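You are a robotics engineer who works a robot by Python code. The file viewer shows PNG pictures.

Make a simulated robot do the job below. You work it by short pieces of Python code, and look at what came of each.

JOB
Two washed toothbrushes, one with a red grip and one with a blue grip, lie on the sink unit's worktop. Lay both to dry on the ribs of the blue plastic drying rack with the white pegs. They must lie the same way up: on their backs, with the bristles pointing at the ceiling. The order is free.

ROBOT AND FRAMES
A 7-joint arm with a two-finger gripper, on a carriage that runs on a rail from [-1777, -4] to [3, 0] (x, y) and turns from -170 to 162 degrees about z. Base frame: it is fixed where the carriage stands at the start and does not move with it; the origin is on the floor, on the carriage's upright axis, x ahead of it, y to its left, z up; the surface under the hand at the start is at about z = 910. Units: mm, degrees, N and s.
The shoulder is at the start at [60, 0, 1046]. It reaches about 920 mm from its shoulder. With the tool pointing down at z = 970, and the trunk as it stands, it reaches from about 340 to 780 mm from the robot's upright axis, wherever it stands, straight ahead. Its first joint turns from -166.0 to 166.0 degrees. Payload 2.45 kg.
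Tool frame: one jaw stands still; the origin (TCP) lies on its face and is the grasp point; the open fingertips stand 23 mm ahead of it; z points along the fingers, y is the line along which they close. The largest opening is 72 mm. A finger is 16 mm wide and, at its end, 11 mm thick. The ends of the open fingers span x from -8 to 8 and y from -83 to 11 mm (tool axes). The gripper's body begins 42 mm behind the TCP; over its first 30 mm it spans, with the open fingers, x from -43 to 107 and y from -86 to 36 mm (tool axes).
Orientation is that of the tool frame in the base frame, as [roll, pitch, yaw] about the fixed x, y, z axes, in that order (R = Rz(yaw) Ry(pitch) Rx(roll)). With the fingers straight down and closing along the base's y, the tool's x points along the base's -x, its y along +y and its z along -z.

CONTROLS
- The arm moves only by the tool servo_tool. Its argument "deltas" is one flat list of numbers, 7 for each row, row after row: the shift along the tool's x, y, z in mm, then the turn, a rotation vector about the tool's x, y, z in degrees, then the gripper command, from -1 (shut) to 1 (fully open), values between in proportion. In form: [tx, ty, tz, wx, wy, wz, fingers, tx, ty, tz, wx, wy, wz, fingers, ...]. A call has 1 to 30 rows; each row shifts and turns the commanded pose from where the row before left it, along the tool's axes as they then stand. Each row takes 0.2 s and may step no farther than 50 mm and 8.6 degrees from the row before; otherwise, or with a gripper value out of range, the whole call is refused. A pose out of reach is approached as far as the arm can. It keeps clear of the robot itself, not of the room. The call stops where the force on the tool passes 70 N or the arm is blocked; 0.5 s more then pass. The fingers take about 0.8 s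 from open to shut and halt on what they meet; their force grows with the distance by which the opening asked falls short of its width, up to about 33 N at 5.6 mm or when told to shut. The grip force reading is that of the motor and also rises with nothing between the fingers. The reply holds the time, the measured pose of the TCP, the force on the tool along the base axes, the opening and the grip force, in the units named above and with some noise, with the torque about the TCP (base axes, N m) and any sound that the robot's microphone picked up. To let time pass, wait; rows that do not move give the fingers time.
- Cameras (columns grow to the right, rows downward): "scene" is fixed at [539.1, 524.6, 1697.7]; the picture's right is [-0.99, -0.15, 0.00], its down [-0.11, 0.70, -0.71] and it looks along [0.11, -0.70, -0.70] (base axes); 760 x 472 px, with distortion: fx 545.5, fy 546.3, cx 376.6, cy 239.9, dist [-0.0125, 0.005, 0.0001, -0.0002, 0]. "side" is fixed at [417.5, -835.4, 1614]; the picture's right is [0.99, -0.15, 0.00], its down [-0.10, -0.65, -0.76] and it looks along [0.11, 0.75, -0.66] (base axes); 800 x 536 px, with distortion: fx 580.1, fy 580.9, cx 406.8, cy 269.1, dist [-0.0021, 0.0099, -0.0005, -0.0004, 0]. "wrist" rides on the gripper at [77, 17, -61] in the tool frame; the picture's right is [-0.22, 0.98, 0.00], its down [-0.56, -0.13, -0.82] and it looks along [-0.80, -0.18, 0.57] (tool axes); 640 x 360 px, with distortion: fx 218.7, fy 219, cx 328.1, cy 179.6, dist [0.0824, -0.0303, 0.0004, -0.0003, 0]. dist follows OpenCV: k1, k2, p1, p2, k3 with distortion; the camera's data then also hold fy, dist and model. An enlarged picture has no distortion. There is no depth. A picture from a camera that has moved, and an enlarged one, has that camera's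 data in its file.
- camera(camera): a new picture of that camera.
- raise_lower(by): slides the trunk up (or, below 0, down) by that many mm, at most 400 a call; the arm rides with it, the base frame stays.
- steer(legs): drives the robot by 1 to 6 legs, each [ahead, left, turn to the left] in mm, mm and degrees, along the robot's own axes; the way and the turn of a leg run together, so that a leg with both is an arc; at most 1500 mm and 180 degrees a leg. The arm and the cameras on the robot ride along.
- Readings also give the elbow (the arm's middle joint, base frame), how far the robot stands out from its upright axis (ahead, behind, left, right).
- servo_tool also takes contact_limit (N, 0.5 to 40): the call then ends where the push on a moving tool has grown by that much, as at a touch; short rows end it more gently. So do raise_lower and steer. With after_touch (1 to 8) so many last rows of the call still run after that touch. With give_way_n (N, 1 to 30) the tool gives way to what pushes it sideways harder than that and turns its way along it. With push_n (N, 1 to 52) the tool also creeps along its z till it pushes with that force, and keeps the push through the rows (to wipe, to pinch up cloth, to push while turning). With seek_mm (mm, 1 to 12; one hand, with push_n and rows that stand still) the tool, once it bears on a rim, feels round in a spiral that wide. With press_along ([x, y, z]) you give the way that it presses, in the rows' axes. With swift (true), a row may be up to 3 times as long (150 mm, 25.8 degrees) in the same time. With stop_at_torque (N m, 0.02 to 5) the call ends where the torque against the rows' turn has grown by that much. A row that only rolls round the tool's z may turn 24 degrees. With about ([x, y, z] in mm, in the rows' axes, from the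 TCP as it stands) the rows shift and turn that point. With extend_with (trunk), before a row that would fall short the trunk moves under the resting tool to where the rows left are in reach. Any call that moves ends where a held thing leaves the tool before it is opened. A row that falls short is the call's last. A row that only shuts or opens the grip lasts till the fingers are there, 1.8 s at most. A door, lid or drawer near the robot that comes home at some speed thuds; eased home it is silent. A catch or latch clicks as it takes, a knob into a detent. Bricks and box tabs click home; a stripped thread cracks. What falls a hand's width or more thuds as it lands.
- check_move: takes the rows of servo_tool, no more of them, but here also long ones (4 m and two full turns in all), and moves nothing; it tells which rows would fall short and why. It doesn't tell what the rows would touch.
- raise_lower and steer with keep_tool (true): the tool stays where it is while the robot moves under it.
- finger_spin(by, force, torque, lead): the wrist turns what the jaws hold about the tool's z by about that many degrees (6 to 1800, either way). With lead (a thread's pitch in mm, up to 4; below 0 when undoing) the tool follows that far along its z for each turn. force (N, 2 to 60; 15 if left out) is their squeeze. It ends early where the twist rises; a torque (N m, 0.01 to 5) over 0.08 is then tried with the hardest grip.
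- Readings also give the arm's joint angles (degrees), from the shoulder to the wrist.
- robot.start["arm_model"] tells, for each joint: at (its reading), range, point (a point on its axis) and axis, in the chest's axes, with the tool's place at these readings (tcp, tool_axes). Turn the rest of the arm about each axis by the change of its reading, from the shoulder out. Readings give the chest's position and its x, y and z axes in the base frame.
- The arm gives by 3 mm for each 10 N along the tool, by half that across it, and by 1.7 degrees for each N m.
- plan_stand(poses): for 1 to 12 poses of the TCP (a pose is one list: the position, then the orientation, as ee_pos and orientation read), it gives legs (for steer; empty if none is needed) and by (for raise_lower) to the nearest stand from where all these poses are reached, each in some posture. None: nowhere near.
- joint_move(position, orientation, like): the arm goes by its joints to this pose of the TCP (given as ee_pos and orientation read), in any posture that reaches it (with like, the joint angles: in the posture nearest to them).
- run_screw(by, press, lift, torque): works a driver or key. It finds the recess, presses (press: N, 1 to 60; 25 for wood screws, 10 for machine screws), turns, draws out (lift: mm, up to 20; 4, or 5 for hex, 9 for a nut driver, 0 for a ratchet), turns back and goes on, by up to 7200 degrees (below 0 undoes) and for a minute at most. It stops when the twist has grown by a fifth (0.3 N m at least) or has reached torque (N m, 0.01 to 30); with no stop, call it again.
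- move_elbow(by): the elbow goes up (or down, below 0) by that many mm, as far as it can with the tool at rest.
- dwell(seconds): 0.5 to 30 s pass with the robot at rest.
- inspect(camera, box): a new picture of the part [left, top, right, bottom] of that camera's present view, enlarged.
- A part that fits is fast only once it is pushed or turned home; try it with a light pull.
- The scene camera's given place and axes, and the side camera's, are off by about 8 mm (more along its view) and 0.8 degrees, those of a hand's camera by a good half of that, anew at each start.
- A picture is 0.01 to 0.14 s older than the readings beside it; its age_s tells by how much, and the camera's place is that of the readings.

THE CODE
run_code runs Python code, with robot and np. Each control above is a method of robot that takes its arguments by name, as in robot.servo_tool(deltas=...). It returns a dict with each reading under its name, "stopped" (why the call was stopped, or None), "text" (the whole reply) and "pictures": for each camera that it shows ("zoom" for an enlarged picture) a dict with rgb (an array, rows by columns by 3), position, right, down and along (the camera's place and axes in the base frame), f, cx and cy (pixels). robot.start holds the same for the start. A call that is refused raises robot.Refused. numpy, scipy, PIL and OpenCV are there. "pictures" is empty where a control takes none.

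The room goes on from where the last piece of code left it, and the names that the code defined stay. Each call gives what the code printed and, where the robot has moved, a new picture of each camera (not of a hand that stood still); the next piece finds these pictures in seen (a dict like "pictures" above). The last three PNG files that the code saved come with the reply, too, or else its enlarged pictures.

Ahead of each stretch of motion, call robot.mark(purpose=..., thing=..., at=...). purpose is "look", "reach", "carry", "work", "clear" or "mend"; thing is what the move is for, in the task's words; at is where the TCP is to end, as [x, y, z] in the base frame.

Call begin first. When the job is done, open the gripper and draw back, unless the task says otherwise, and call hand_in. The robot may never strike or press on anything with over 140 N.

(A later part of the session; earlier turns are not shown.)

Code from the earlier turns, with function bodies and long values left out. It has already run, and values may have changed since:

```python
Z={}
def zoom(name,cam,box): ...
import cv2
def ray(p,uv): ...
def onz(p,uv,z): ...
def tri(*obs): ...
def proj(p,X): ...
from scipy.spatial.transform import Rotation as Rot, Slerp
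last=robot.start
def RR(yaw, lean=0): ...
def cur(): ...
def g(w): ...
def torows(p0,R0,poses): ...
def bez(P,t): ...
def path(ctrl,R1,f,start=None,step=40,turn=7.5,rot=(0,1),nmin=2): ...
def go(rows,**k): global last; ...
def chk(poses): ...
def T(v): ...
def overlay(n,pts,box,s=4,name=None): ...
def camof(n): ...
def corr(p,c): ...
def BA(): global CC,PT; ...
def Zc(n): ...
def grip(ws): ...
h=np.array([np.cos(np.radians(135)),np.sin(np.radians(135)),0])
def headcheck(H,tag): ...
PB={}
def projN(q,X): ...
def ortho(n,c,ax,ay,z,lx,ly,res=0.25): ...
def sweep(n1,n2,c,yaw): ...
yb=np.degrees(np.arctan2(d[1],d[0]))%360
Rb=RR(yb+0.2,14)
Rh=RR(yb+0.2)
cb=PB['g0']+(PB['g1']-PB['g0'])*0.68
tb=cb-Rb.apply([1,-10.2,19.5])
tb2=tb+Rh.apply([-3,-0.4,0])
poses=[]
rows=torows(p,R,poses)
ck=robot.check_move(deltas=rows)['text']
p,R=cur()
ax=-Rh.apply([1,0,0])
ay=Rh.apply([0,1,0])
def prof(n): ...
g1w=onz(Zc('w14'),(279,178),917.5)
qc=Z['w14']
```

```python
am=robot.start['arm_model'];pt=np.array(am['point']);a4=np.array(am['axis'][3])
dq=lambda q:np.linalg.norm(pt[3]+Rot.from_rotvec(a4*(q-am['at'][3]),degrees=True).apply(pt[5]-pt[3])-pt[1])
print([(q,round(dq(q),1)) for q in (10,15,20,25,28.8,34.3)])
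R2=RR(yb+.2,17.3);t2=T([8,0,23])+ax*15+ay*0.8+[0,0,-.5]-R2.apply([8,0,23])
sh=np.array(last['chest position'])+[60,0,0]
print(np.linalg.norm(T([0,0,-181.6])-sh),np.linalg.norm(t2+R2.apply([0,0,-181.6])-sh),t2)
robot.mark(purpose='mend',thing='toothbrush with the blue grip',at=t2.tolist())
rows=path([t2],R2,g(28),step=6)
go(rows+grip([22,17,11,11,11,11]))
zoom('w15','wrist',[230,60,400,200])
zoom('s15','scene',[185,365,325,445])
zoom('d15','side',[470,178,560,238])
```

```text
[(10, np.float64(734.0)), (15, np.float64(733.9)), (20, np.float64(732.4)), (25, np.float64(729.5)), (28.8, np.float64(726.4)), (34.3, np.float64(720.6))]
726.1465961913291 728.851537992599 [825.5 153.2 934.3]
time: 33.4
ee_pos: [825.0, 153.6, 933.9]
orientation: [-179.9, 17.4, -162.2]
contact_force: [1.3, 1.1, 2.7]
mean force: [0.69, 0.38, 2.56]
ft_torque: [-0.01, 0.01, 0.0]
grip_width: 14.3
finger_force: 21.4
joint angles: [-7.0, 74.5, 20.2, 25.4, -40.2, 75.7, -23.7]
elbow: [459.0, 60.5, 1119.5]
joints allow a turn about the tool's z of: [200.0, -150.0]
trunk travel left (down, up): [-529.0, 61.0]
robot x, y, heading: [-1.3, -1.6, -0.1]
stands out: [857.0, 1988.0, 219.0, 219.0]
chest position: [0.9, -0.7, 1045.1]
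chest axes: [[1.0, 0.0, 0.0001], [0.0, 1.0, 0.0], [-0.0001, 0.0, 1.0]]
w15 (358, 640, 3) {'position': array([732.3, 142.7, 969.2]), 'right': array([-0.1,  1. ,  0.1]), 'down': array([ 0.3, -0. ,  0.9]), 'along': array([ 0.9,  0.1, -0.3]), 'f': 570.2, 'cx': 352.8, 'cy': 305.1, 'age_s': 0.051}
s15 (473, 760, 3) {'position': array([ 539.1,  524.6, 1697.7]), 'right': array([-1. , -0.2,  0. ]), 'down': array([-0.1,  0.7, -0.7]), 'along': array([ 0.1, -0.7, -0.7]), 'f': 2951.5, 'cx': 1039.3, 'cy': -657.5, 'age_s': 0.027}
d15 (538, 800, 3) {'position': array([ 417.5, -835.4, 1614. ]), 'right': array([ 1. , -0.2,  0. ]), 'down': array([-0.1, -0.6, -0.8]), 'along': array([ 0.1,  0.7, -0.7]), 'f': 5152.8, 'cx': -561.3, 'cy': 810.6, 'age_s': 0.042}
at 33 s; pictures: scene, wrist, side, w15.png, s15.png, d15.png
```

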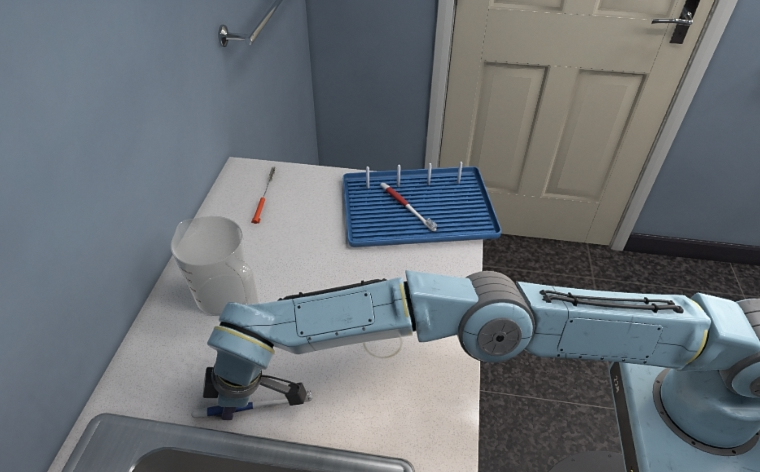

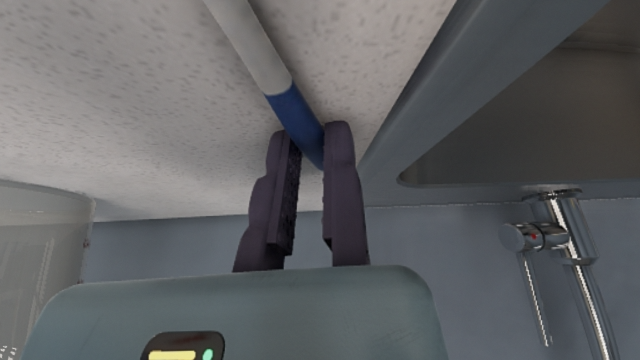

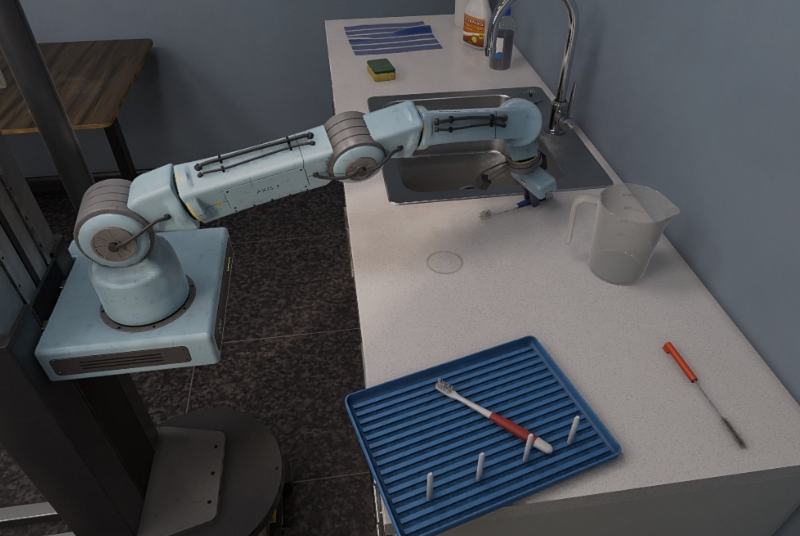

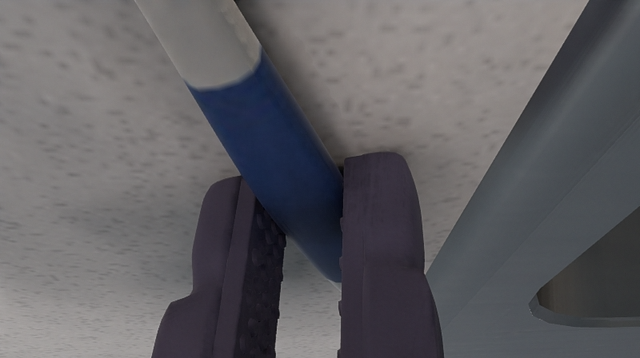

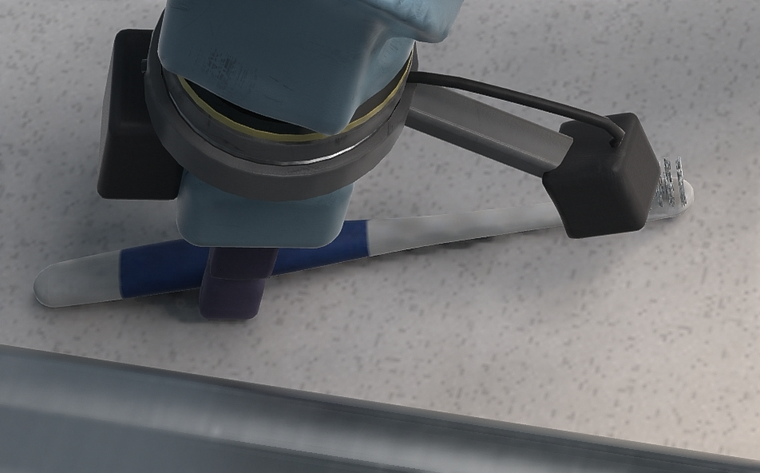

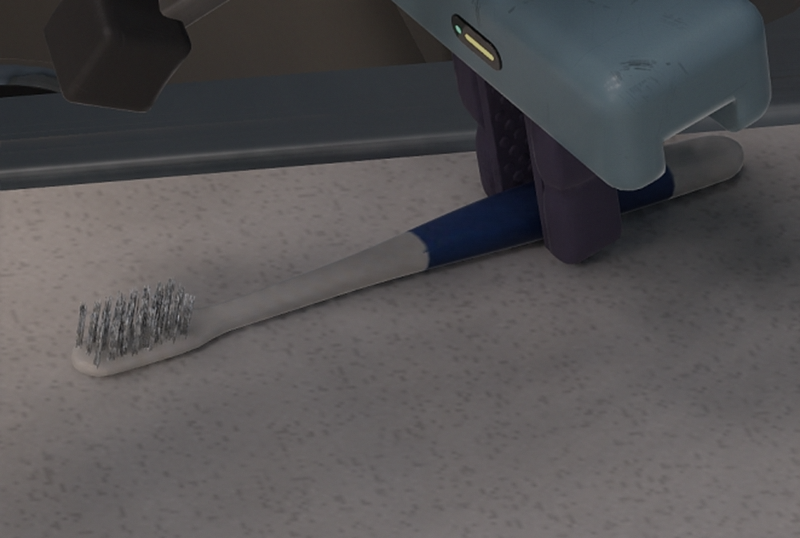

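```python
Pg2,Rg2=cur()
Rp2=Rot.from_euler('z',135-197.8,degrees=True)*Rg2
cb2=(PT['peg2']+PT['peg3'])/2+46*h      # pads are 54 mm from the tail
tp2=cb2-Rp2.apply([0,-7.1,20]);tp2[2]=Pg2[2]+7.3;print(tp2)
robot.mark(purpose='carry',thing='toothbrush with the blue grip',at=tp2.tolist())
go(sum([[0,0,-d,0,0,0,g(11)] for d in (2,5,8,10)],[]))
zoom('w16','wrist',[230,60,400,200])
zoom('s16','scene',[185,365,325,445])
zoom('d16','side',[470,168,560,228])
```

```text
[ 570.5 -407.   941.2]
time: 34.6
ee_pos: [818.1, 151.0, 957.2]
orientation: [-179.9, 17.4, -162.2]
contact_force: [-0.3, -0.5, 0.0]
ft_torque: [0.05, -0.01, -0.01]
grip_width: 14.3
finger_force: 21.3
joint angles: [-6.1, 70.4, 20.2, 30.7, -39.7, 74.6, -22.4]
elbow: [451.3, 57.4, 1147.5]
joints allow a turn about the tool's z of: [210.0, -150.0]
trunk travel left (down, up): [-529.0, 61.0]
robot x, y, heading: [-1.3, -1.6, -0.1]
stands out: [850.0, 1988.0, 218.0, 218.0]
chest position: [0.8, -0.8, 1045.1]
chest axes: [[1.0, 0.0, 0.0002], [0.0, 1.0, 0.0001], [-0.0002, -0.0001, 1.0]]
w16 (358, 640, 3) {'position': array([725.6, 139.1, 991.8]), 'right': array([-0.1,  1. ,  0.1]), 'down': array([ 0.3, -0. ,  0.9]), 'along': array([ 0.9,  0.1, -0.3]), 'f': 570.2, 'cx': 352.8, 'cy': 305.1, 'age_s': 0.037}
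s16 (473, 760, 3) {'position': array([ 539.1,  524.6, 1697.7]), 'right': array([-1. , -0.2,  0. ]), 'down': array([-0.1,  0.7, -0.7]), 'along': array([ 0.1, -0.7, -0.7]), 'f': 2951.5, 'cx': 1039.3, 'cy': -657.5, 'age_s': 0.047}
d16 (538, 800, 3) {'position': array([ 417.5, -835.4, 1614. ]), 'right': array([ 1. , -0.2,  0. ]), 'down': array([-0.1, -0.6, -0.8]), 'along': array([ 0.1,  0.7, -0.7]), 'f': 5152.8, 'cx': -561.3, 'cy': 899.2, 'age_s': 0.029}
at 35 s; pictures: scene, wrist, side, w16.png, s16.png, d16.png
```

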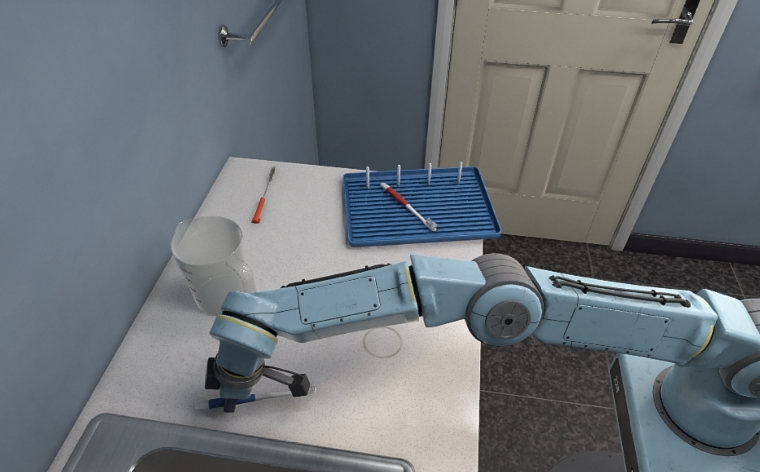

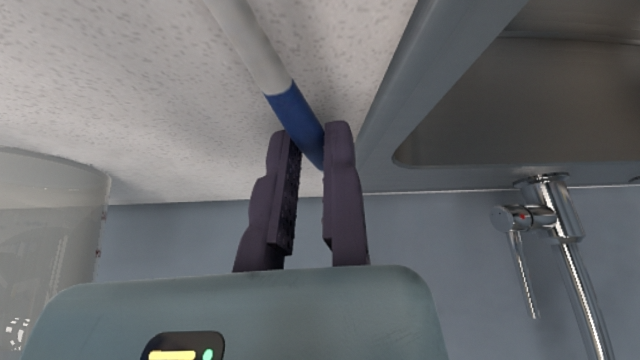

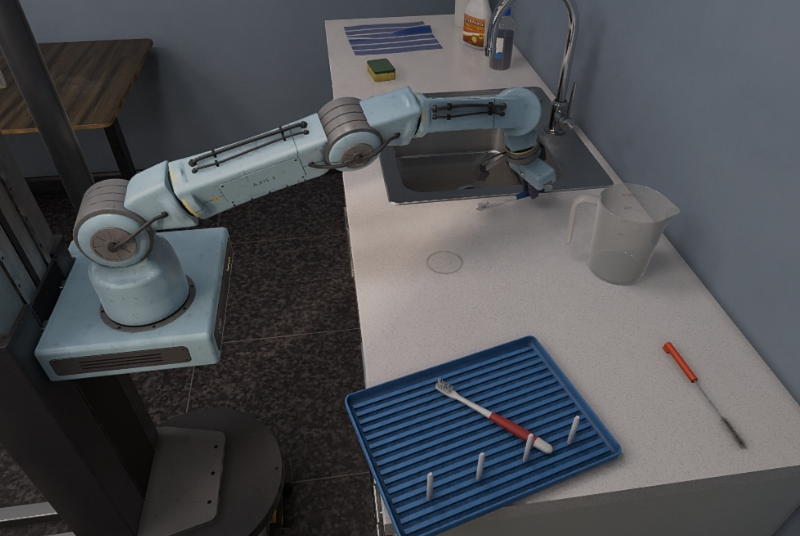

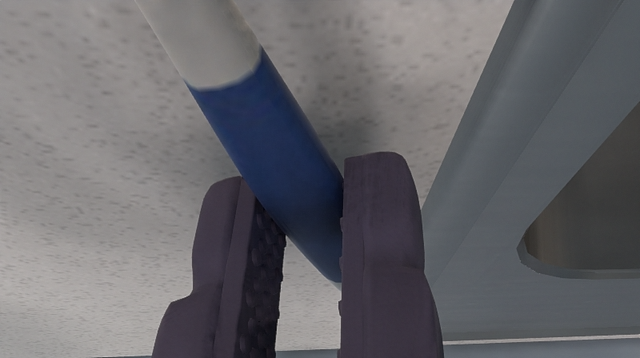

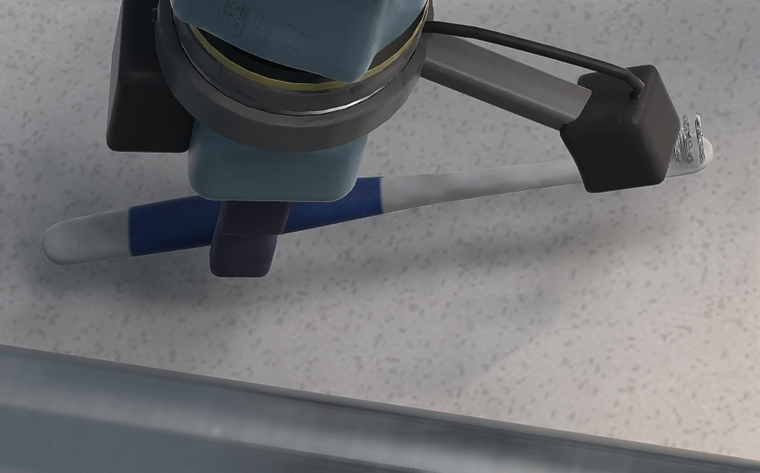

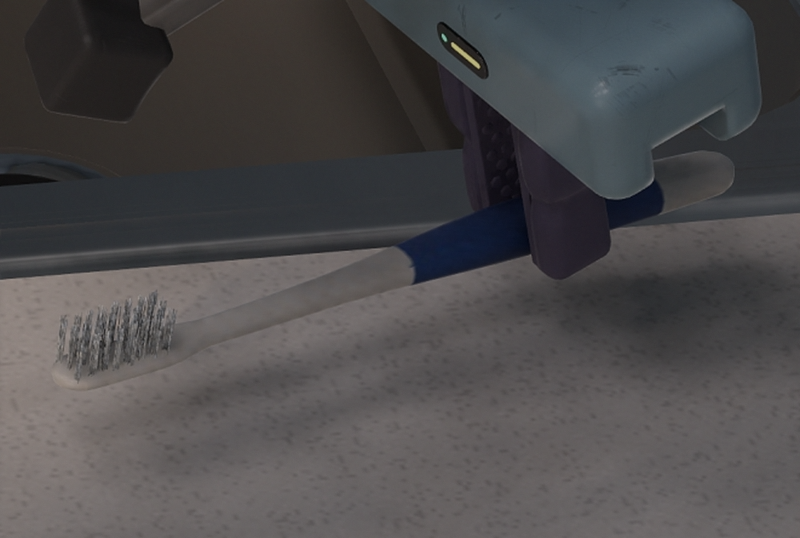

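```python
p,R=cur()
ctrl=[p+[-35,-10,70],(570,110,1030),tp2+[0,30,120],tp2+[0,0,24]]
rows=path(ctrl,Rp2,g(11),step=34,rot=(0.1,0.85));ck=robot.check_move(deltas=rows)['text'];print(len(rows)//7,ck)
if 'every row' in ck:
    go(rows)
    zoom('w17','wrist',[230,60,400,200])
    zoom('s17','scene',[370,160,500,250])
    zoom('d17','side',[370,350,570,500])
```

```text
23 every row is in reach
time: 39.5
ee_pos: [570.9, -406.3, 964.9]
orientation: [-180.0, 17.4, 135.3]
contact_force: [-0.6, 0.5, -0.9]
ft_torque: [0.02, -0.03, 0.0]
grip_width: 14.3
finger_force: 20.7
joint angles: [41.7, 45.9, 6.6, 81.2, -22.5, 42.2, 4.3]
elbow: [299.3, -207.7, 1301.4]
joints allow a turn about the tool's z of: [240.0, -200.0]
trunk travel left (down, up): [-529.0, 61.0]
robot x, y, heading: [-1.3, -1.6, -0.1]
stands out: [602.0, 1988.0, 219.0, 468.0]
chest position: [1.0, -0.7, 1045.3]
chest axes: [[1.0, 0.0, 0.0], [0.0, 1.0, 0.0], [0.0, 0.0, 1.0]]
w17 (358, 640, 3) {'position': array([ 517.7, -329.8,  999.3]), 'right': array([0.8, 0.5, 0.1]), 'down': array([ 0.1, -0.3,  0.9]), 'along': array([ 0.5, -0.8, -0.3]), 'f': 570.2, 'cx': 352.8, 'cy': 305.1, 'age_s': 0.035}
s17 (473, 760, 3) {'position': array([ 539.1,  524.6, 1697.7]), 'right': array([-1. , -0.2,  0. ]), 'down': array([-0.1,  0.7, -0.7]), 'along': array([ 0.1, -0.7, -0.7]), 'f': 2865.5, 'cx': 72.7, 'cy': 419.3, 'age_s': 0.045}
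d17 (538, 800, 3) {'position': array([ 417.5, -835.4, 1614. ]), 'right': array([ 1. , -0.2,  0. ]), 'down': array([-0.1, -0.6, -0.8]), 'along': array([ 0.1,  0.7, -0.7]), 'f': 2079.5, 'cx': 173.0, 'cy': -289.9, 'age_s': 0.027}
at 40 s; pictures: scene, wrist, side, w17.png, s17.png, d17.png
```

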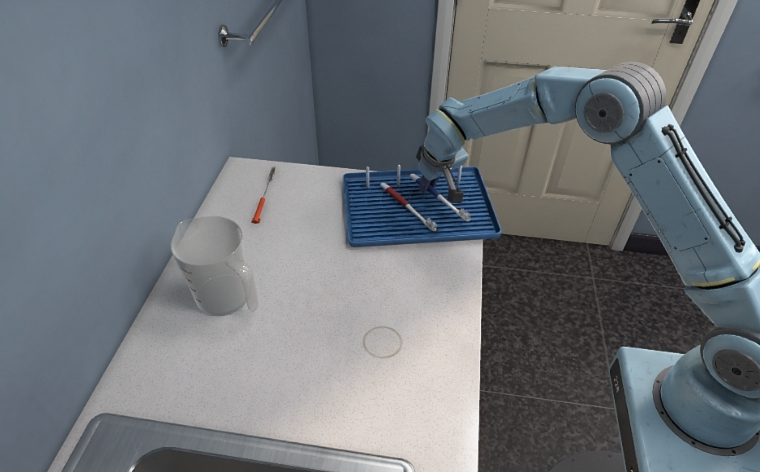

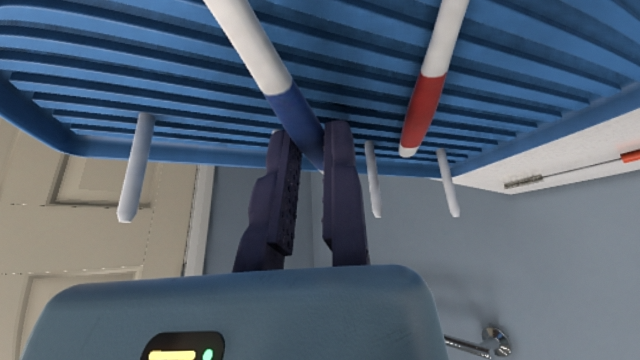

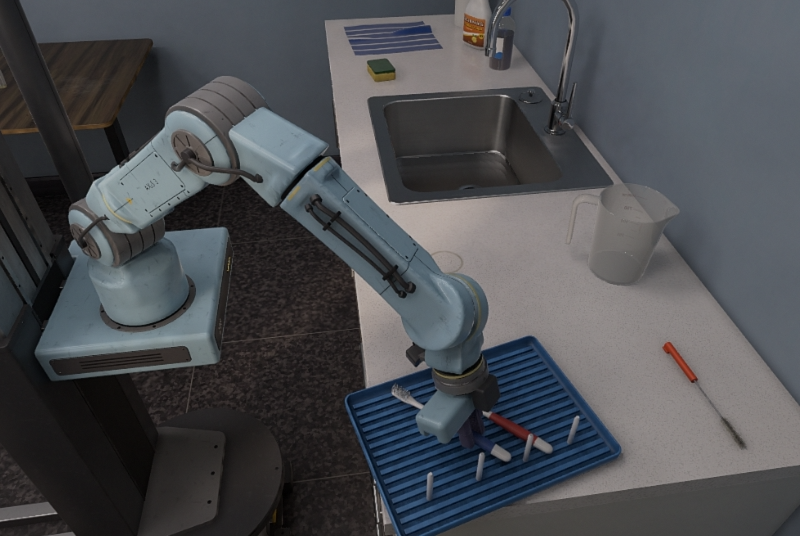

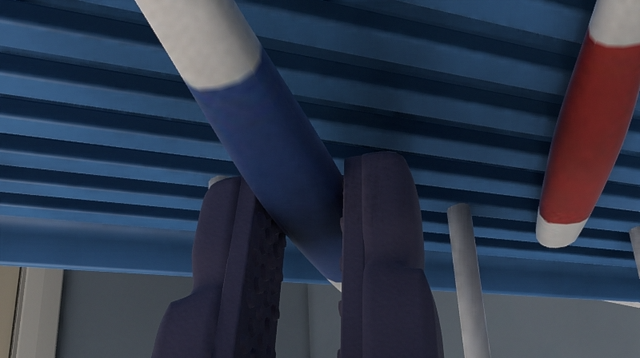

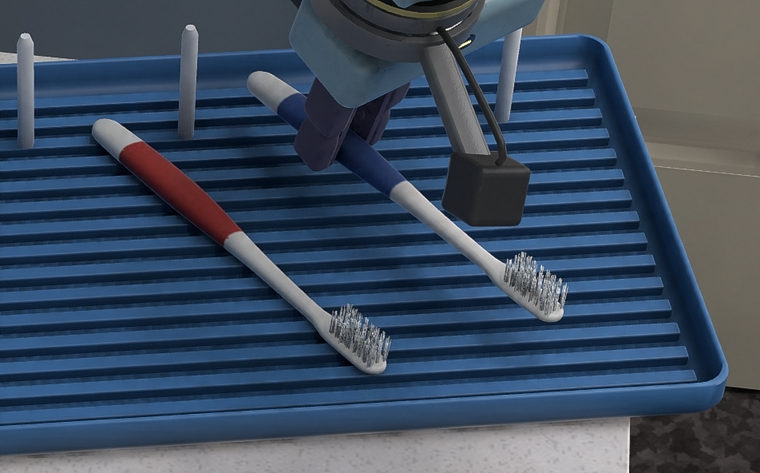

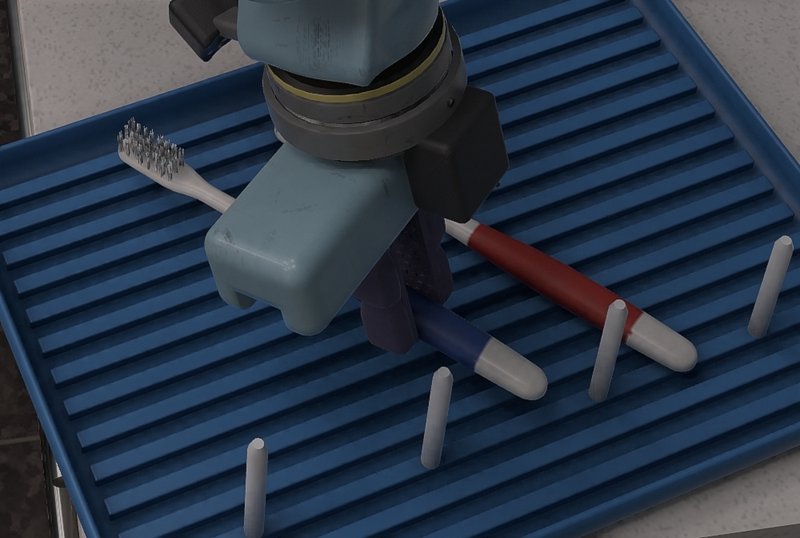

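```python
print('tail',tri((Zc('s17'),(251,77)),(Zc('d17'),(544,389))),'tip',tri((Zc('s17'),(559,316)),(Zc('d17'),(118,149))))
p,R=cur()
poses=[(np.array([p[0],p[1],z]),R,g(11)) for z in (960,955,950.5,947,944.8,943.3,942.2,941.2,940.4,939.6,938.8,938)]
go(torows(p,R,poses),contact_limit=2.0)
zoom('w18','wrist',[230,60,400,200])
zoom('s18','scene',[370,160,500,250])
zoom('d18','side',[370,350,570,500])
```

```text
tail (array([ 609.6, -451.2,  943.3]), array([0., 0.])) tip (array([ 473.2, -322.8,  939.9]), array([0.7, 0.7]))
time: 41.7
ee_pos: [571.9, -405.2, 941.5]
orientation: [-180.0, 17.3, 135.3]
contact_force: [0.3, 1.1, 0.1]
ft_torque: [0.03, 0.03, -0.01]
grip_width: 14.3
finger_force: 21.3
joint angles: [41.5, 47.6, 6.1, 81.9, -22.1, 39.4, 5.5]
elbow: [306.9, -210.9, 1290.4]
joints allow a turn about the tool's z of: [240.0, -200.0]
trunk travel left (down, up): [-529.0, 61.0]
robot x, y, heading: [-1.3, -1.6, -0.1]
stands out: [602.0, 1988.0, 219.0, 468.0]
chest position: [1.0, -0.7, 1045.3]
chest axes: [[1.0, 0.0, 0.0], [0.0, 1.0, 0.0], [0.0, 0.0, 1.0]]
stopped in row 8: the force on the tool changed by as much as was asked; the commanded pose now lies on the row's line, as far along as the tool got
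w18 (358, 640, 3) {'position': array([ 517.7, -329.9,  977.2]), 'right': array([0.8, 0.5, 0.1]), 'down': array([ 0.1, -0.3,  0.9]), 'along': array([ 0.5, -0.8, -0.3]), 'f': 570.2, 'cx': 352.8, 'cy': 305.1, 'age_s': 0.045}
s18 (473, 760, 3) {'position': array([ 539.1,  524.6, 1697.7]), 'right': array([-1. , -0.2,  0. ]), 'down': array([-0.1,  0.7, -0.7]), 'along': array([ 0.1, -0.7, -0.7]), 'f': 2865.5, 'cx': 72.7, 'cy': 419.3, 'age_s': 0.055}
d18 (538, 800, 3) {'position': array([ 417.5, -835.4, 1614. ]), 'right': array([ 1. , -0.2,  0. ]), 'down': array([-0.1, -0.6, -0.8]), 'along': array([ 0.1,  0.7, -0.7]), 'f': 2079.5, 'cx': 173.0, 'cy': -289.9, 'age_s': 0.037}
at 42 s; pictures: scene, wrist, side, w18.png, s18.png, d18.png
```

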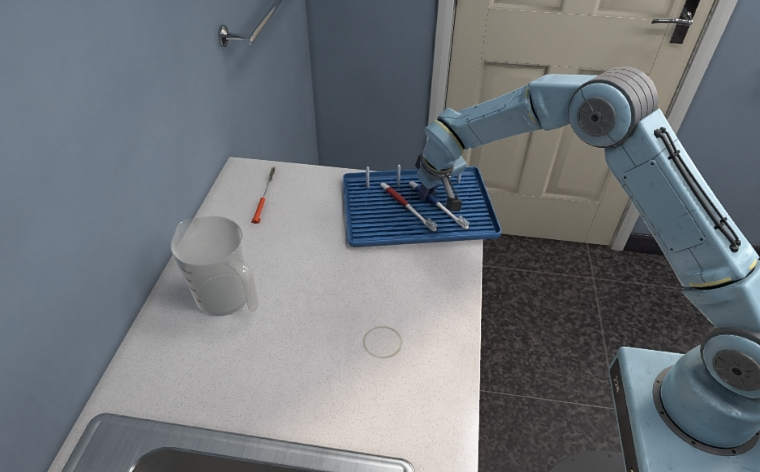

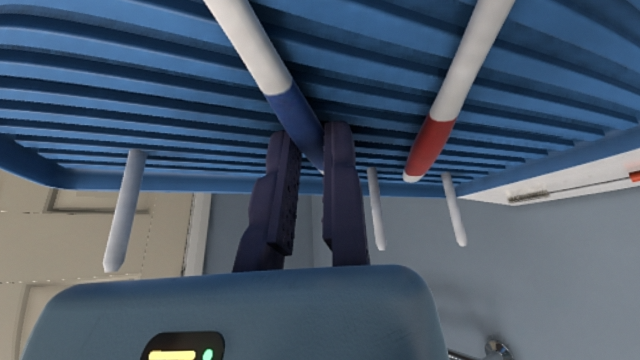

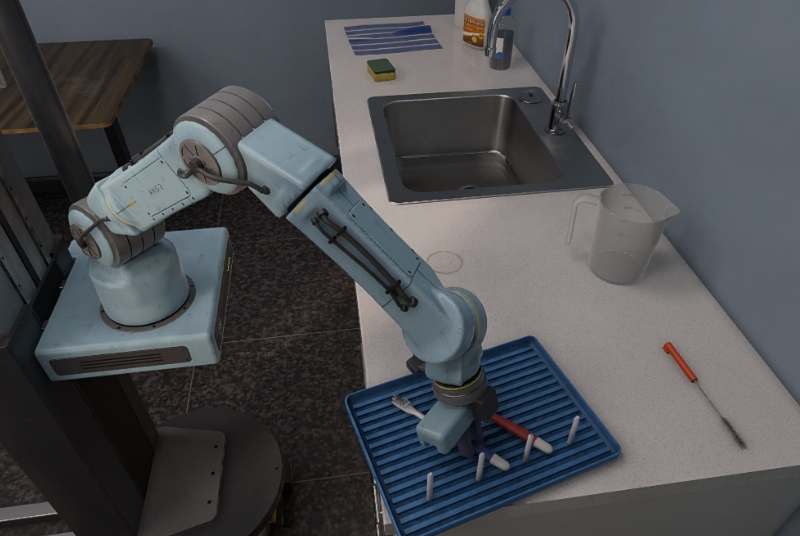

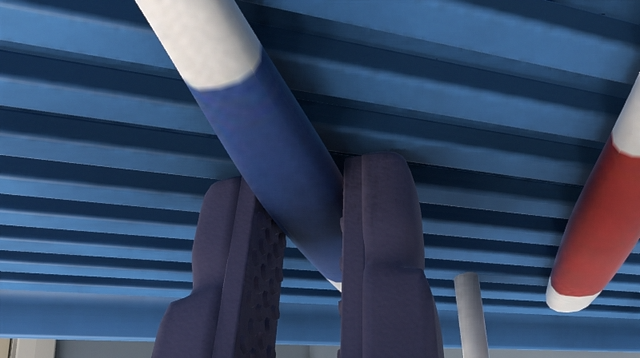

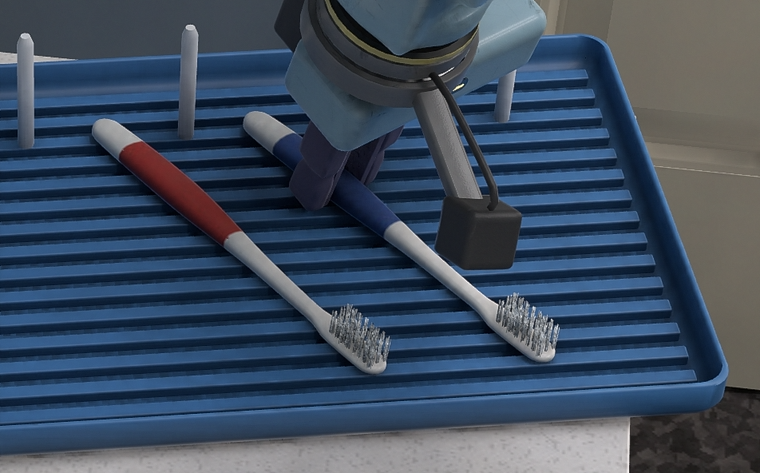

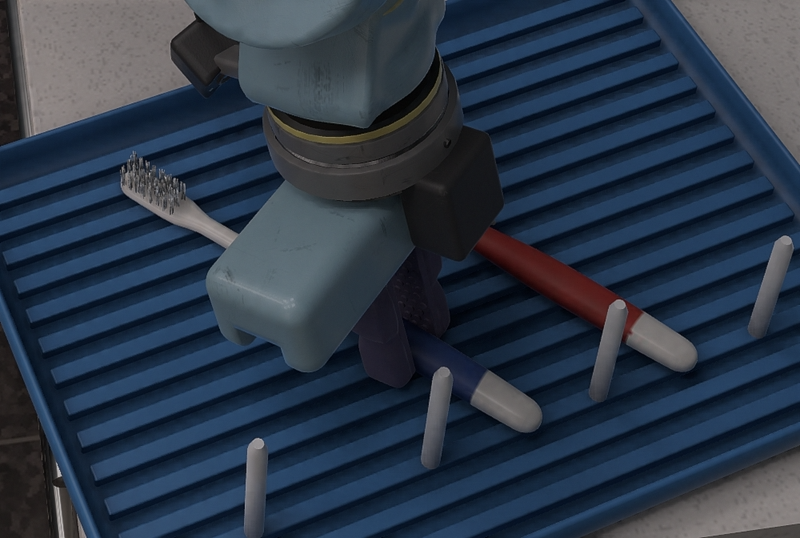

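```python
p,R=cur()
robot.mark(purpose='clear',thing='toothbrush with the blue grip',at=(p+R.apply([0,3,-160])).tolist())
go([0,0,0,0,0,0,g(17.5), 0,0.5,0,0,0,0,g(22), 0,1.2,-0.5,0,0,0,g(27), 0,1.3,-1.5,0,0,0,g(32), 0,0,-8,0,0,0,g(32), 0,0,-20,0,0,0,g(32), 0,0,-30,0,0,0,g(32), 0,0,-35,0,0,0,g(32), 0,0,-35,0,0,0,1, 0,0,-20,0,0,0,1, 0,0,-10,0,0,0,1])
zoom('s19','scene',[335,150,515,260])
headcheck([484,-331,927],'20')
```

```text
time: 44.6
ee_pos: [540.1, -370.9, 1094.6]
orientation: [-180.0, 17.4, 135.2]
contact_force: [0.5, -0.4, 0.2]
ft_torque: [0.02, 0.02, 0.01]
grip_width: 72.0
finger_force: 0.1
joint angles: [41.2, 31.4, 6.6, 84.2, -23.1, 55.5, -1.4]
elbow: [248.0, -157.9, 1371.3]
joints allow a turn about the tool's z of: [280.0, -190.0]
trunk travel left (down, up): [-529.0, 61.0]
robot x, y, heading: [-1.3, -1.6, -0.1]
stands out: [570.0, 1988.0, 218.0, 439.0]
chest position: [1.1, -0.8, 1045.3]
chest axes: [[1.0, 0.0, -0.0001], [0.0, 1.0, 0.0001], [0.0001, -0.0001, 1.0]]
s19 (473, 760, 3) {'position': array([ 539.1,  524.6, 1697.7]), 'right': array([-1. , -0.2,  0. ]), 'down': array([-0.1,  0.7, -0.7]), 'along': array([ 0.1, -0.7, -0.7]), 'f': 2300.8, 'cx': 175.4, 'cy': 383.5, 'age_s': 0.03}
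s20 (473, 760, 3) {'position': array([ 539.1,  524.6, 1697.7]), 'right': array([-1. , -0.2,  0. ]), 'down': array([-0.1,  0.7, -0.7]), 'along': array([ 0.1, -0.7, -0.7]), 'f': 8542.2, 'cx': -973.4, 'cy': 531.9, 'age_s': 0.03}
scene [389.7 246.2] vertical dir 8.899886488653236
d20 (538, 800, 3) {'position': array([ 417.5, -835.4, 1614. ]), 'right': array([ 1. , -0.2,  0. ]), 'down': array([-0.1, -0.6, -0.8]), 'along': array([ 0.1,  0.7, -0.7]), 'f': 9085.4, 'cx': 506.1, 'cy': -1779.3, 'age_s': 0.045}
side [404.7 283.9] vertical dir -0.40462763896506065
at 45 s; pictures: scene, wrist, side, s19.png, s20.png, d20.png
```

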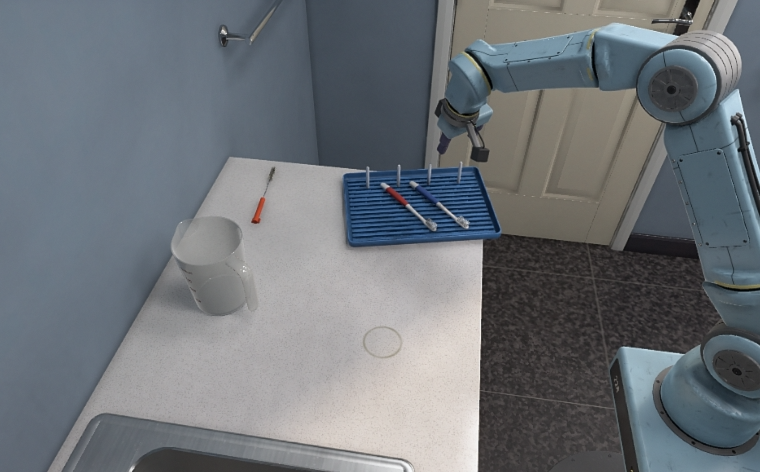

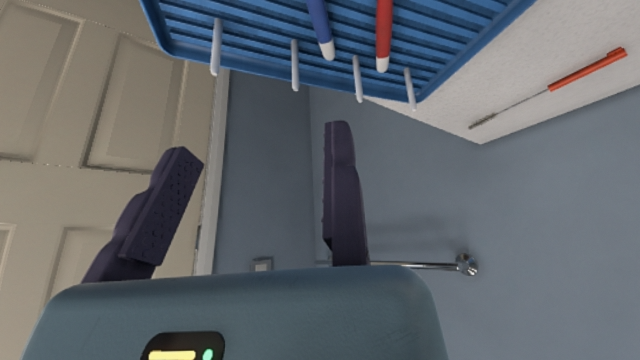

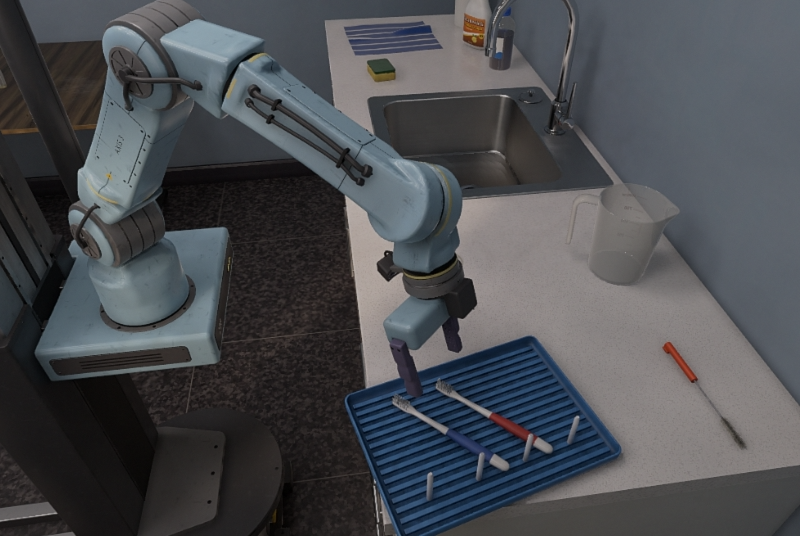

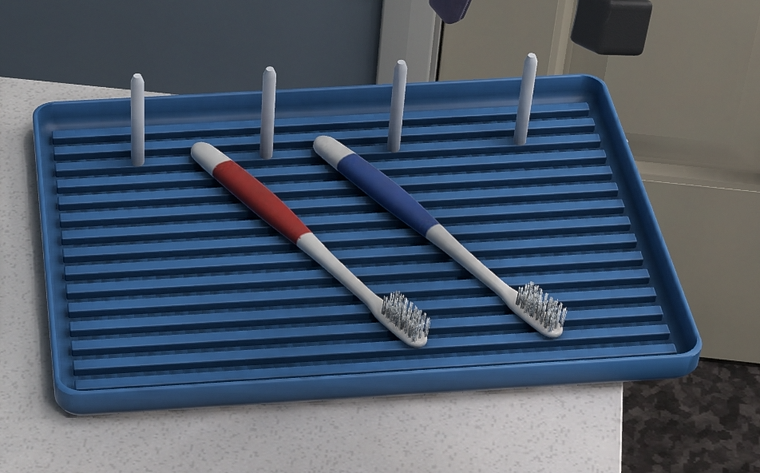

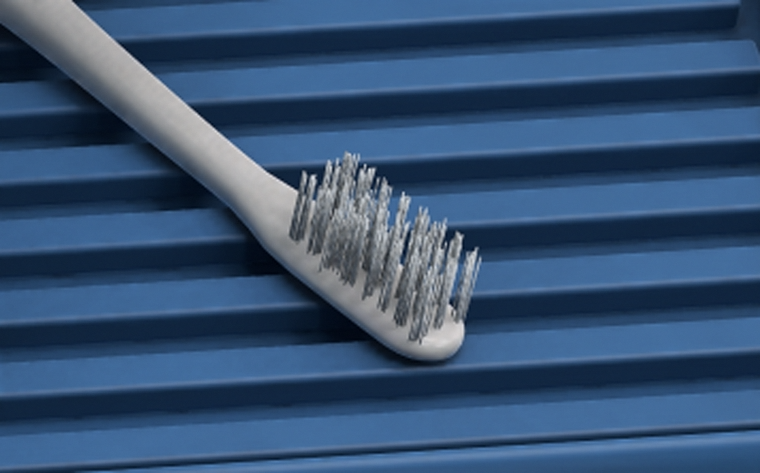

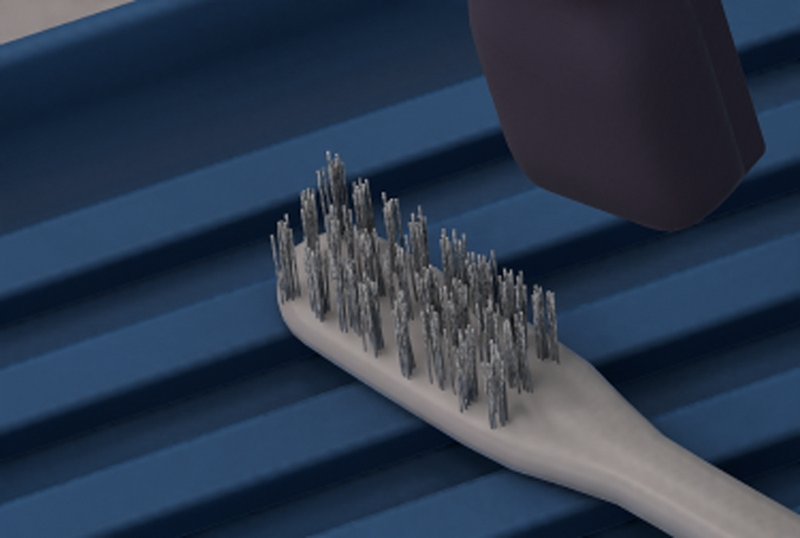

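Request:
hand_in()

```text
Handed in.
```

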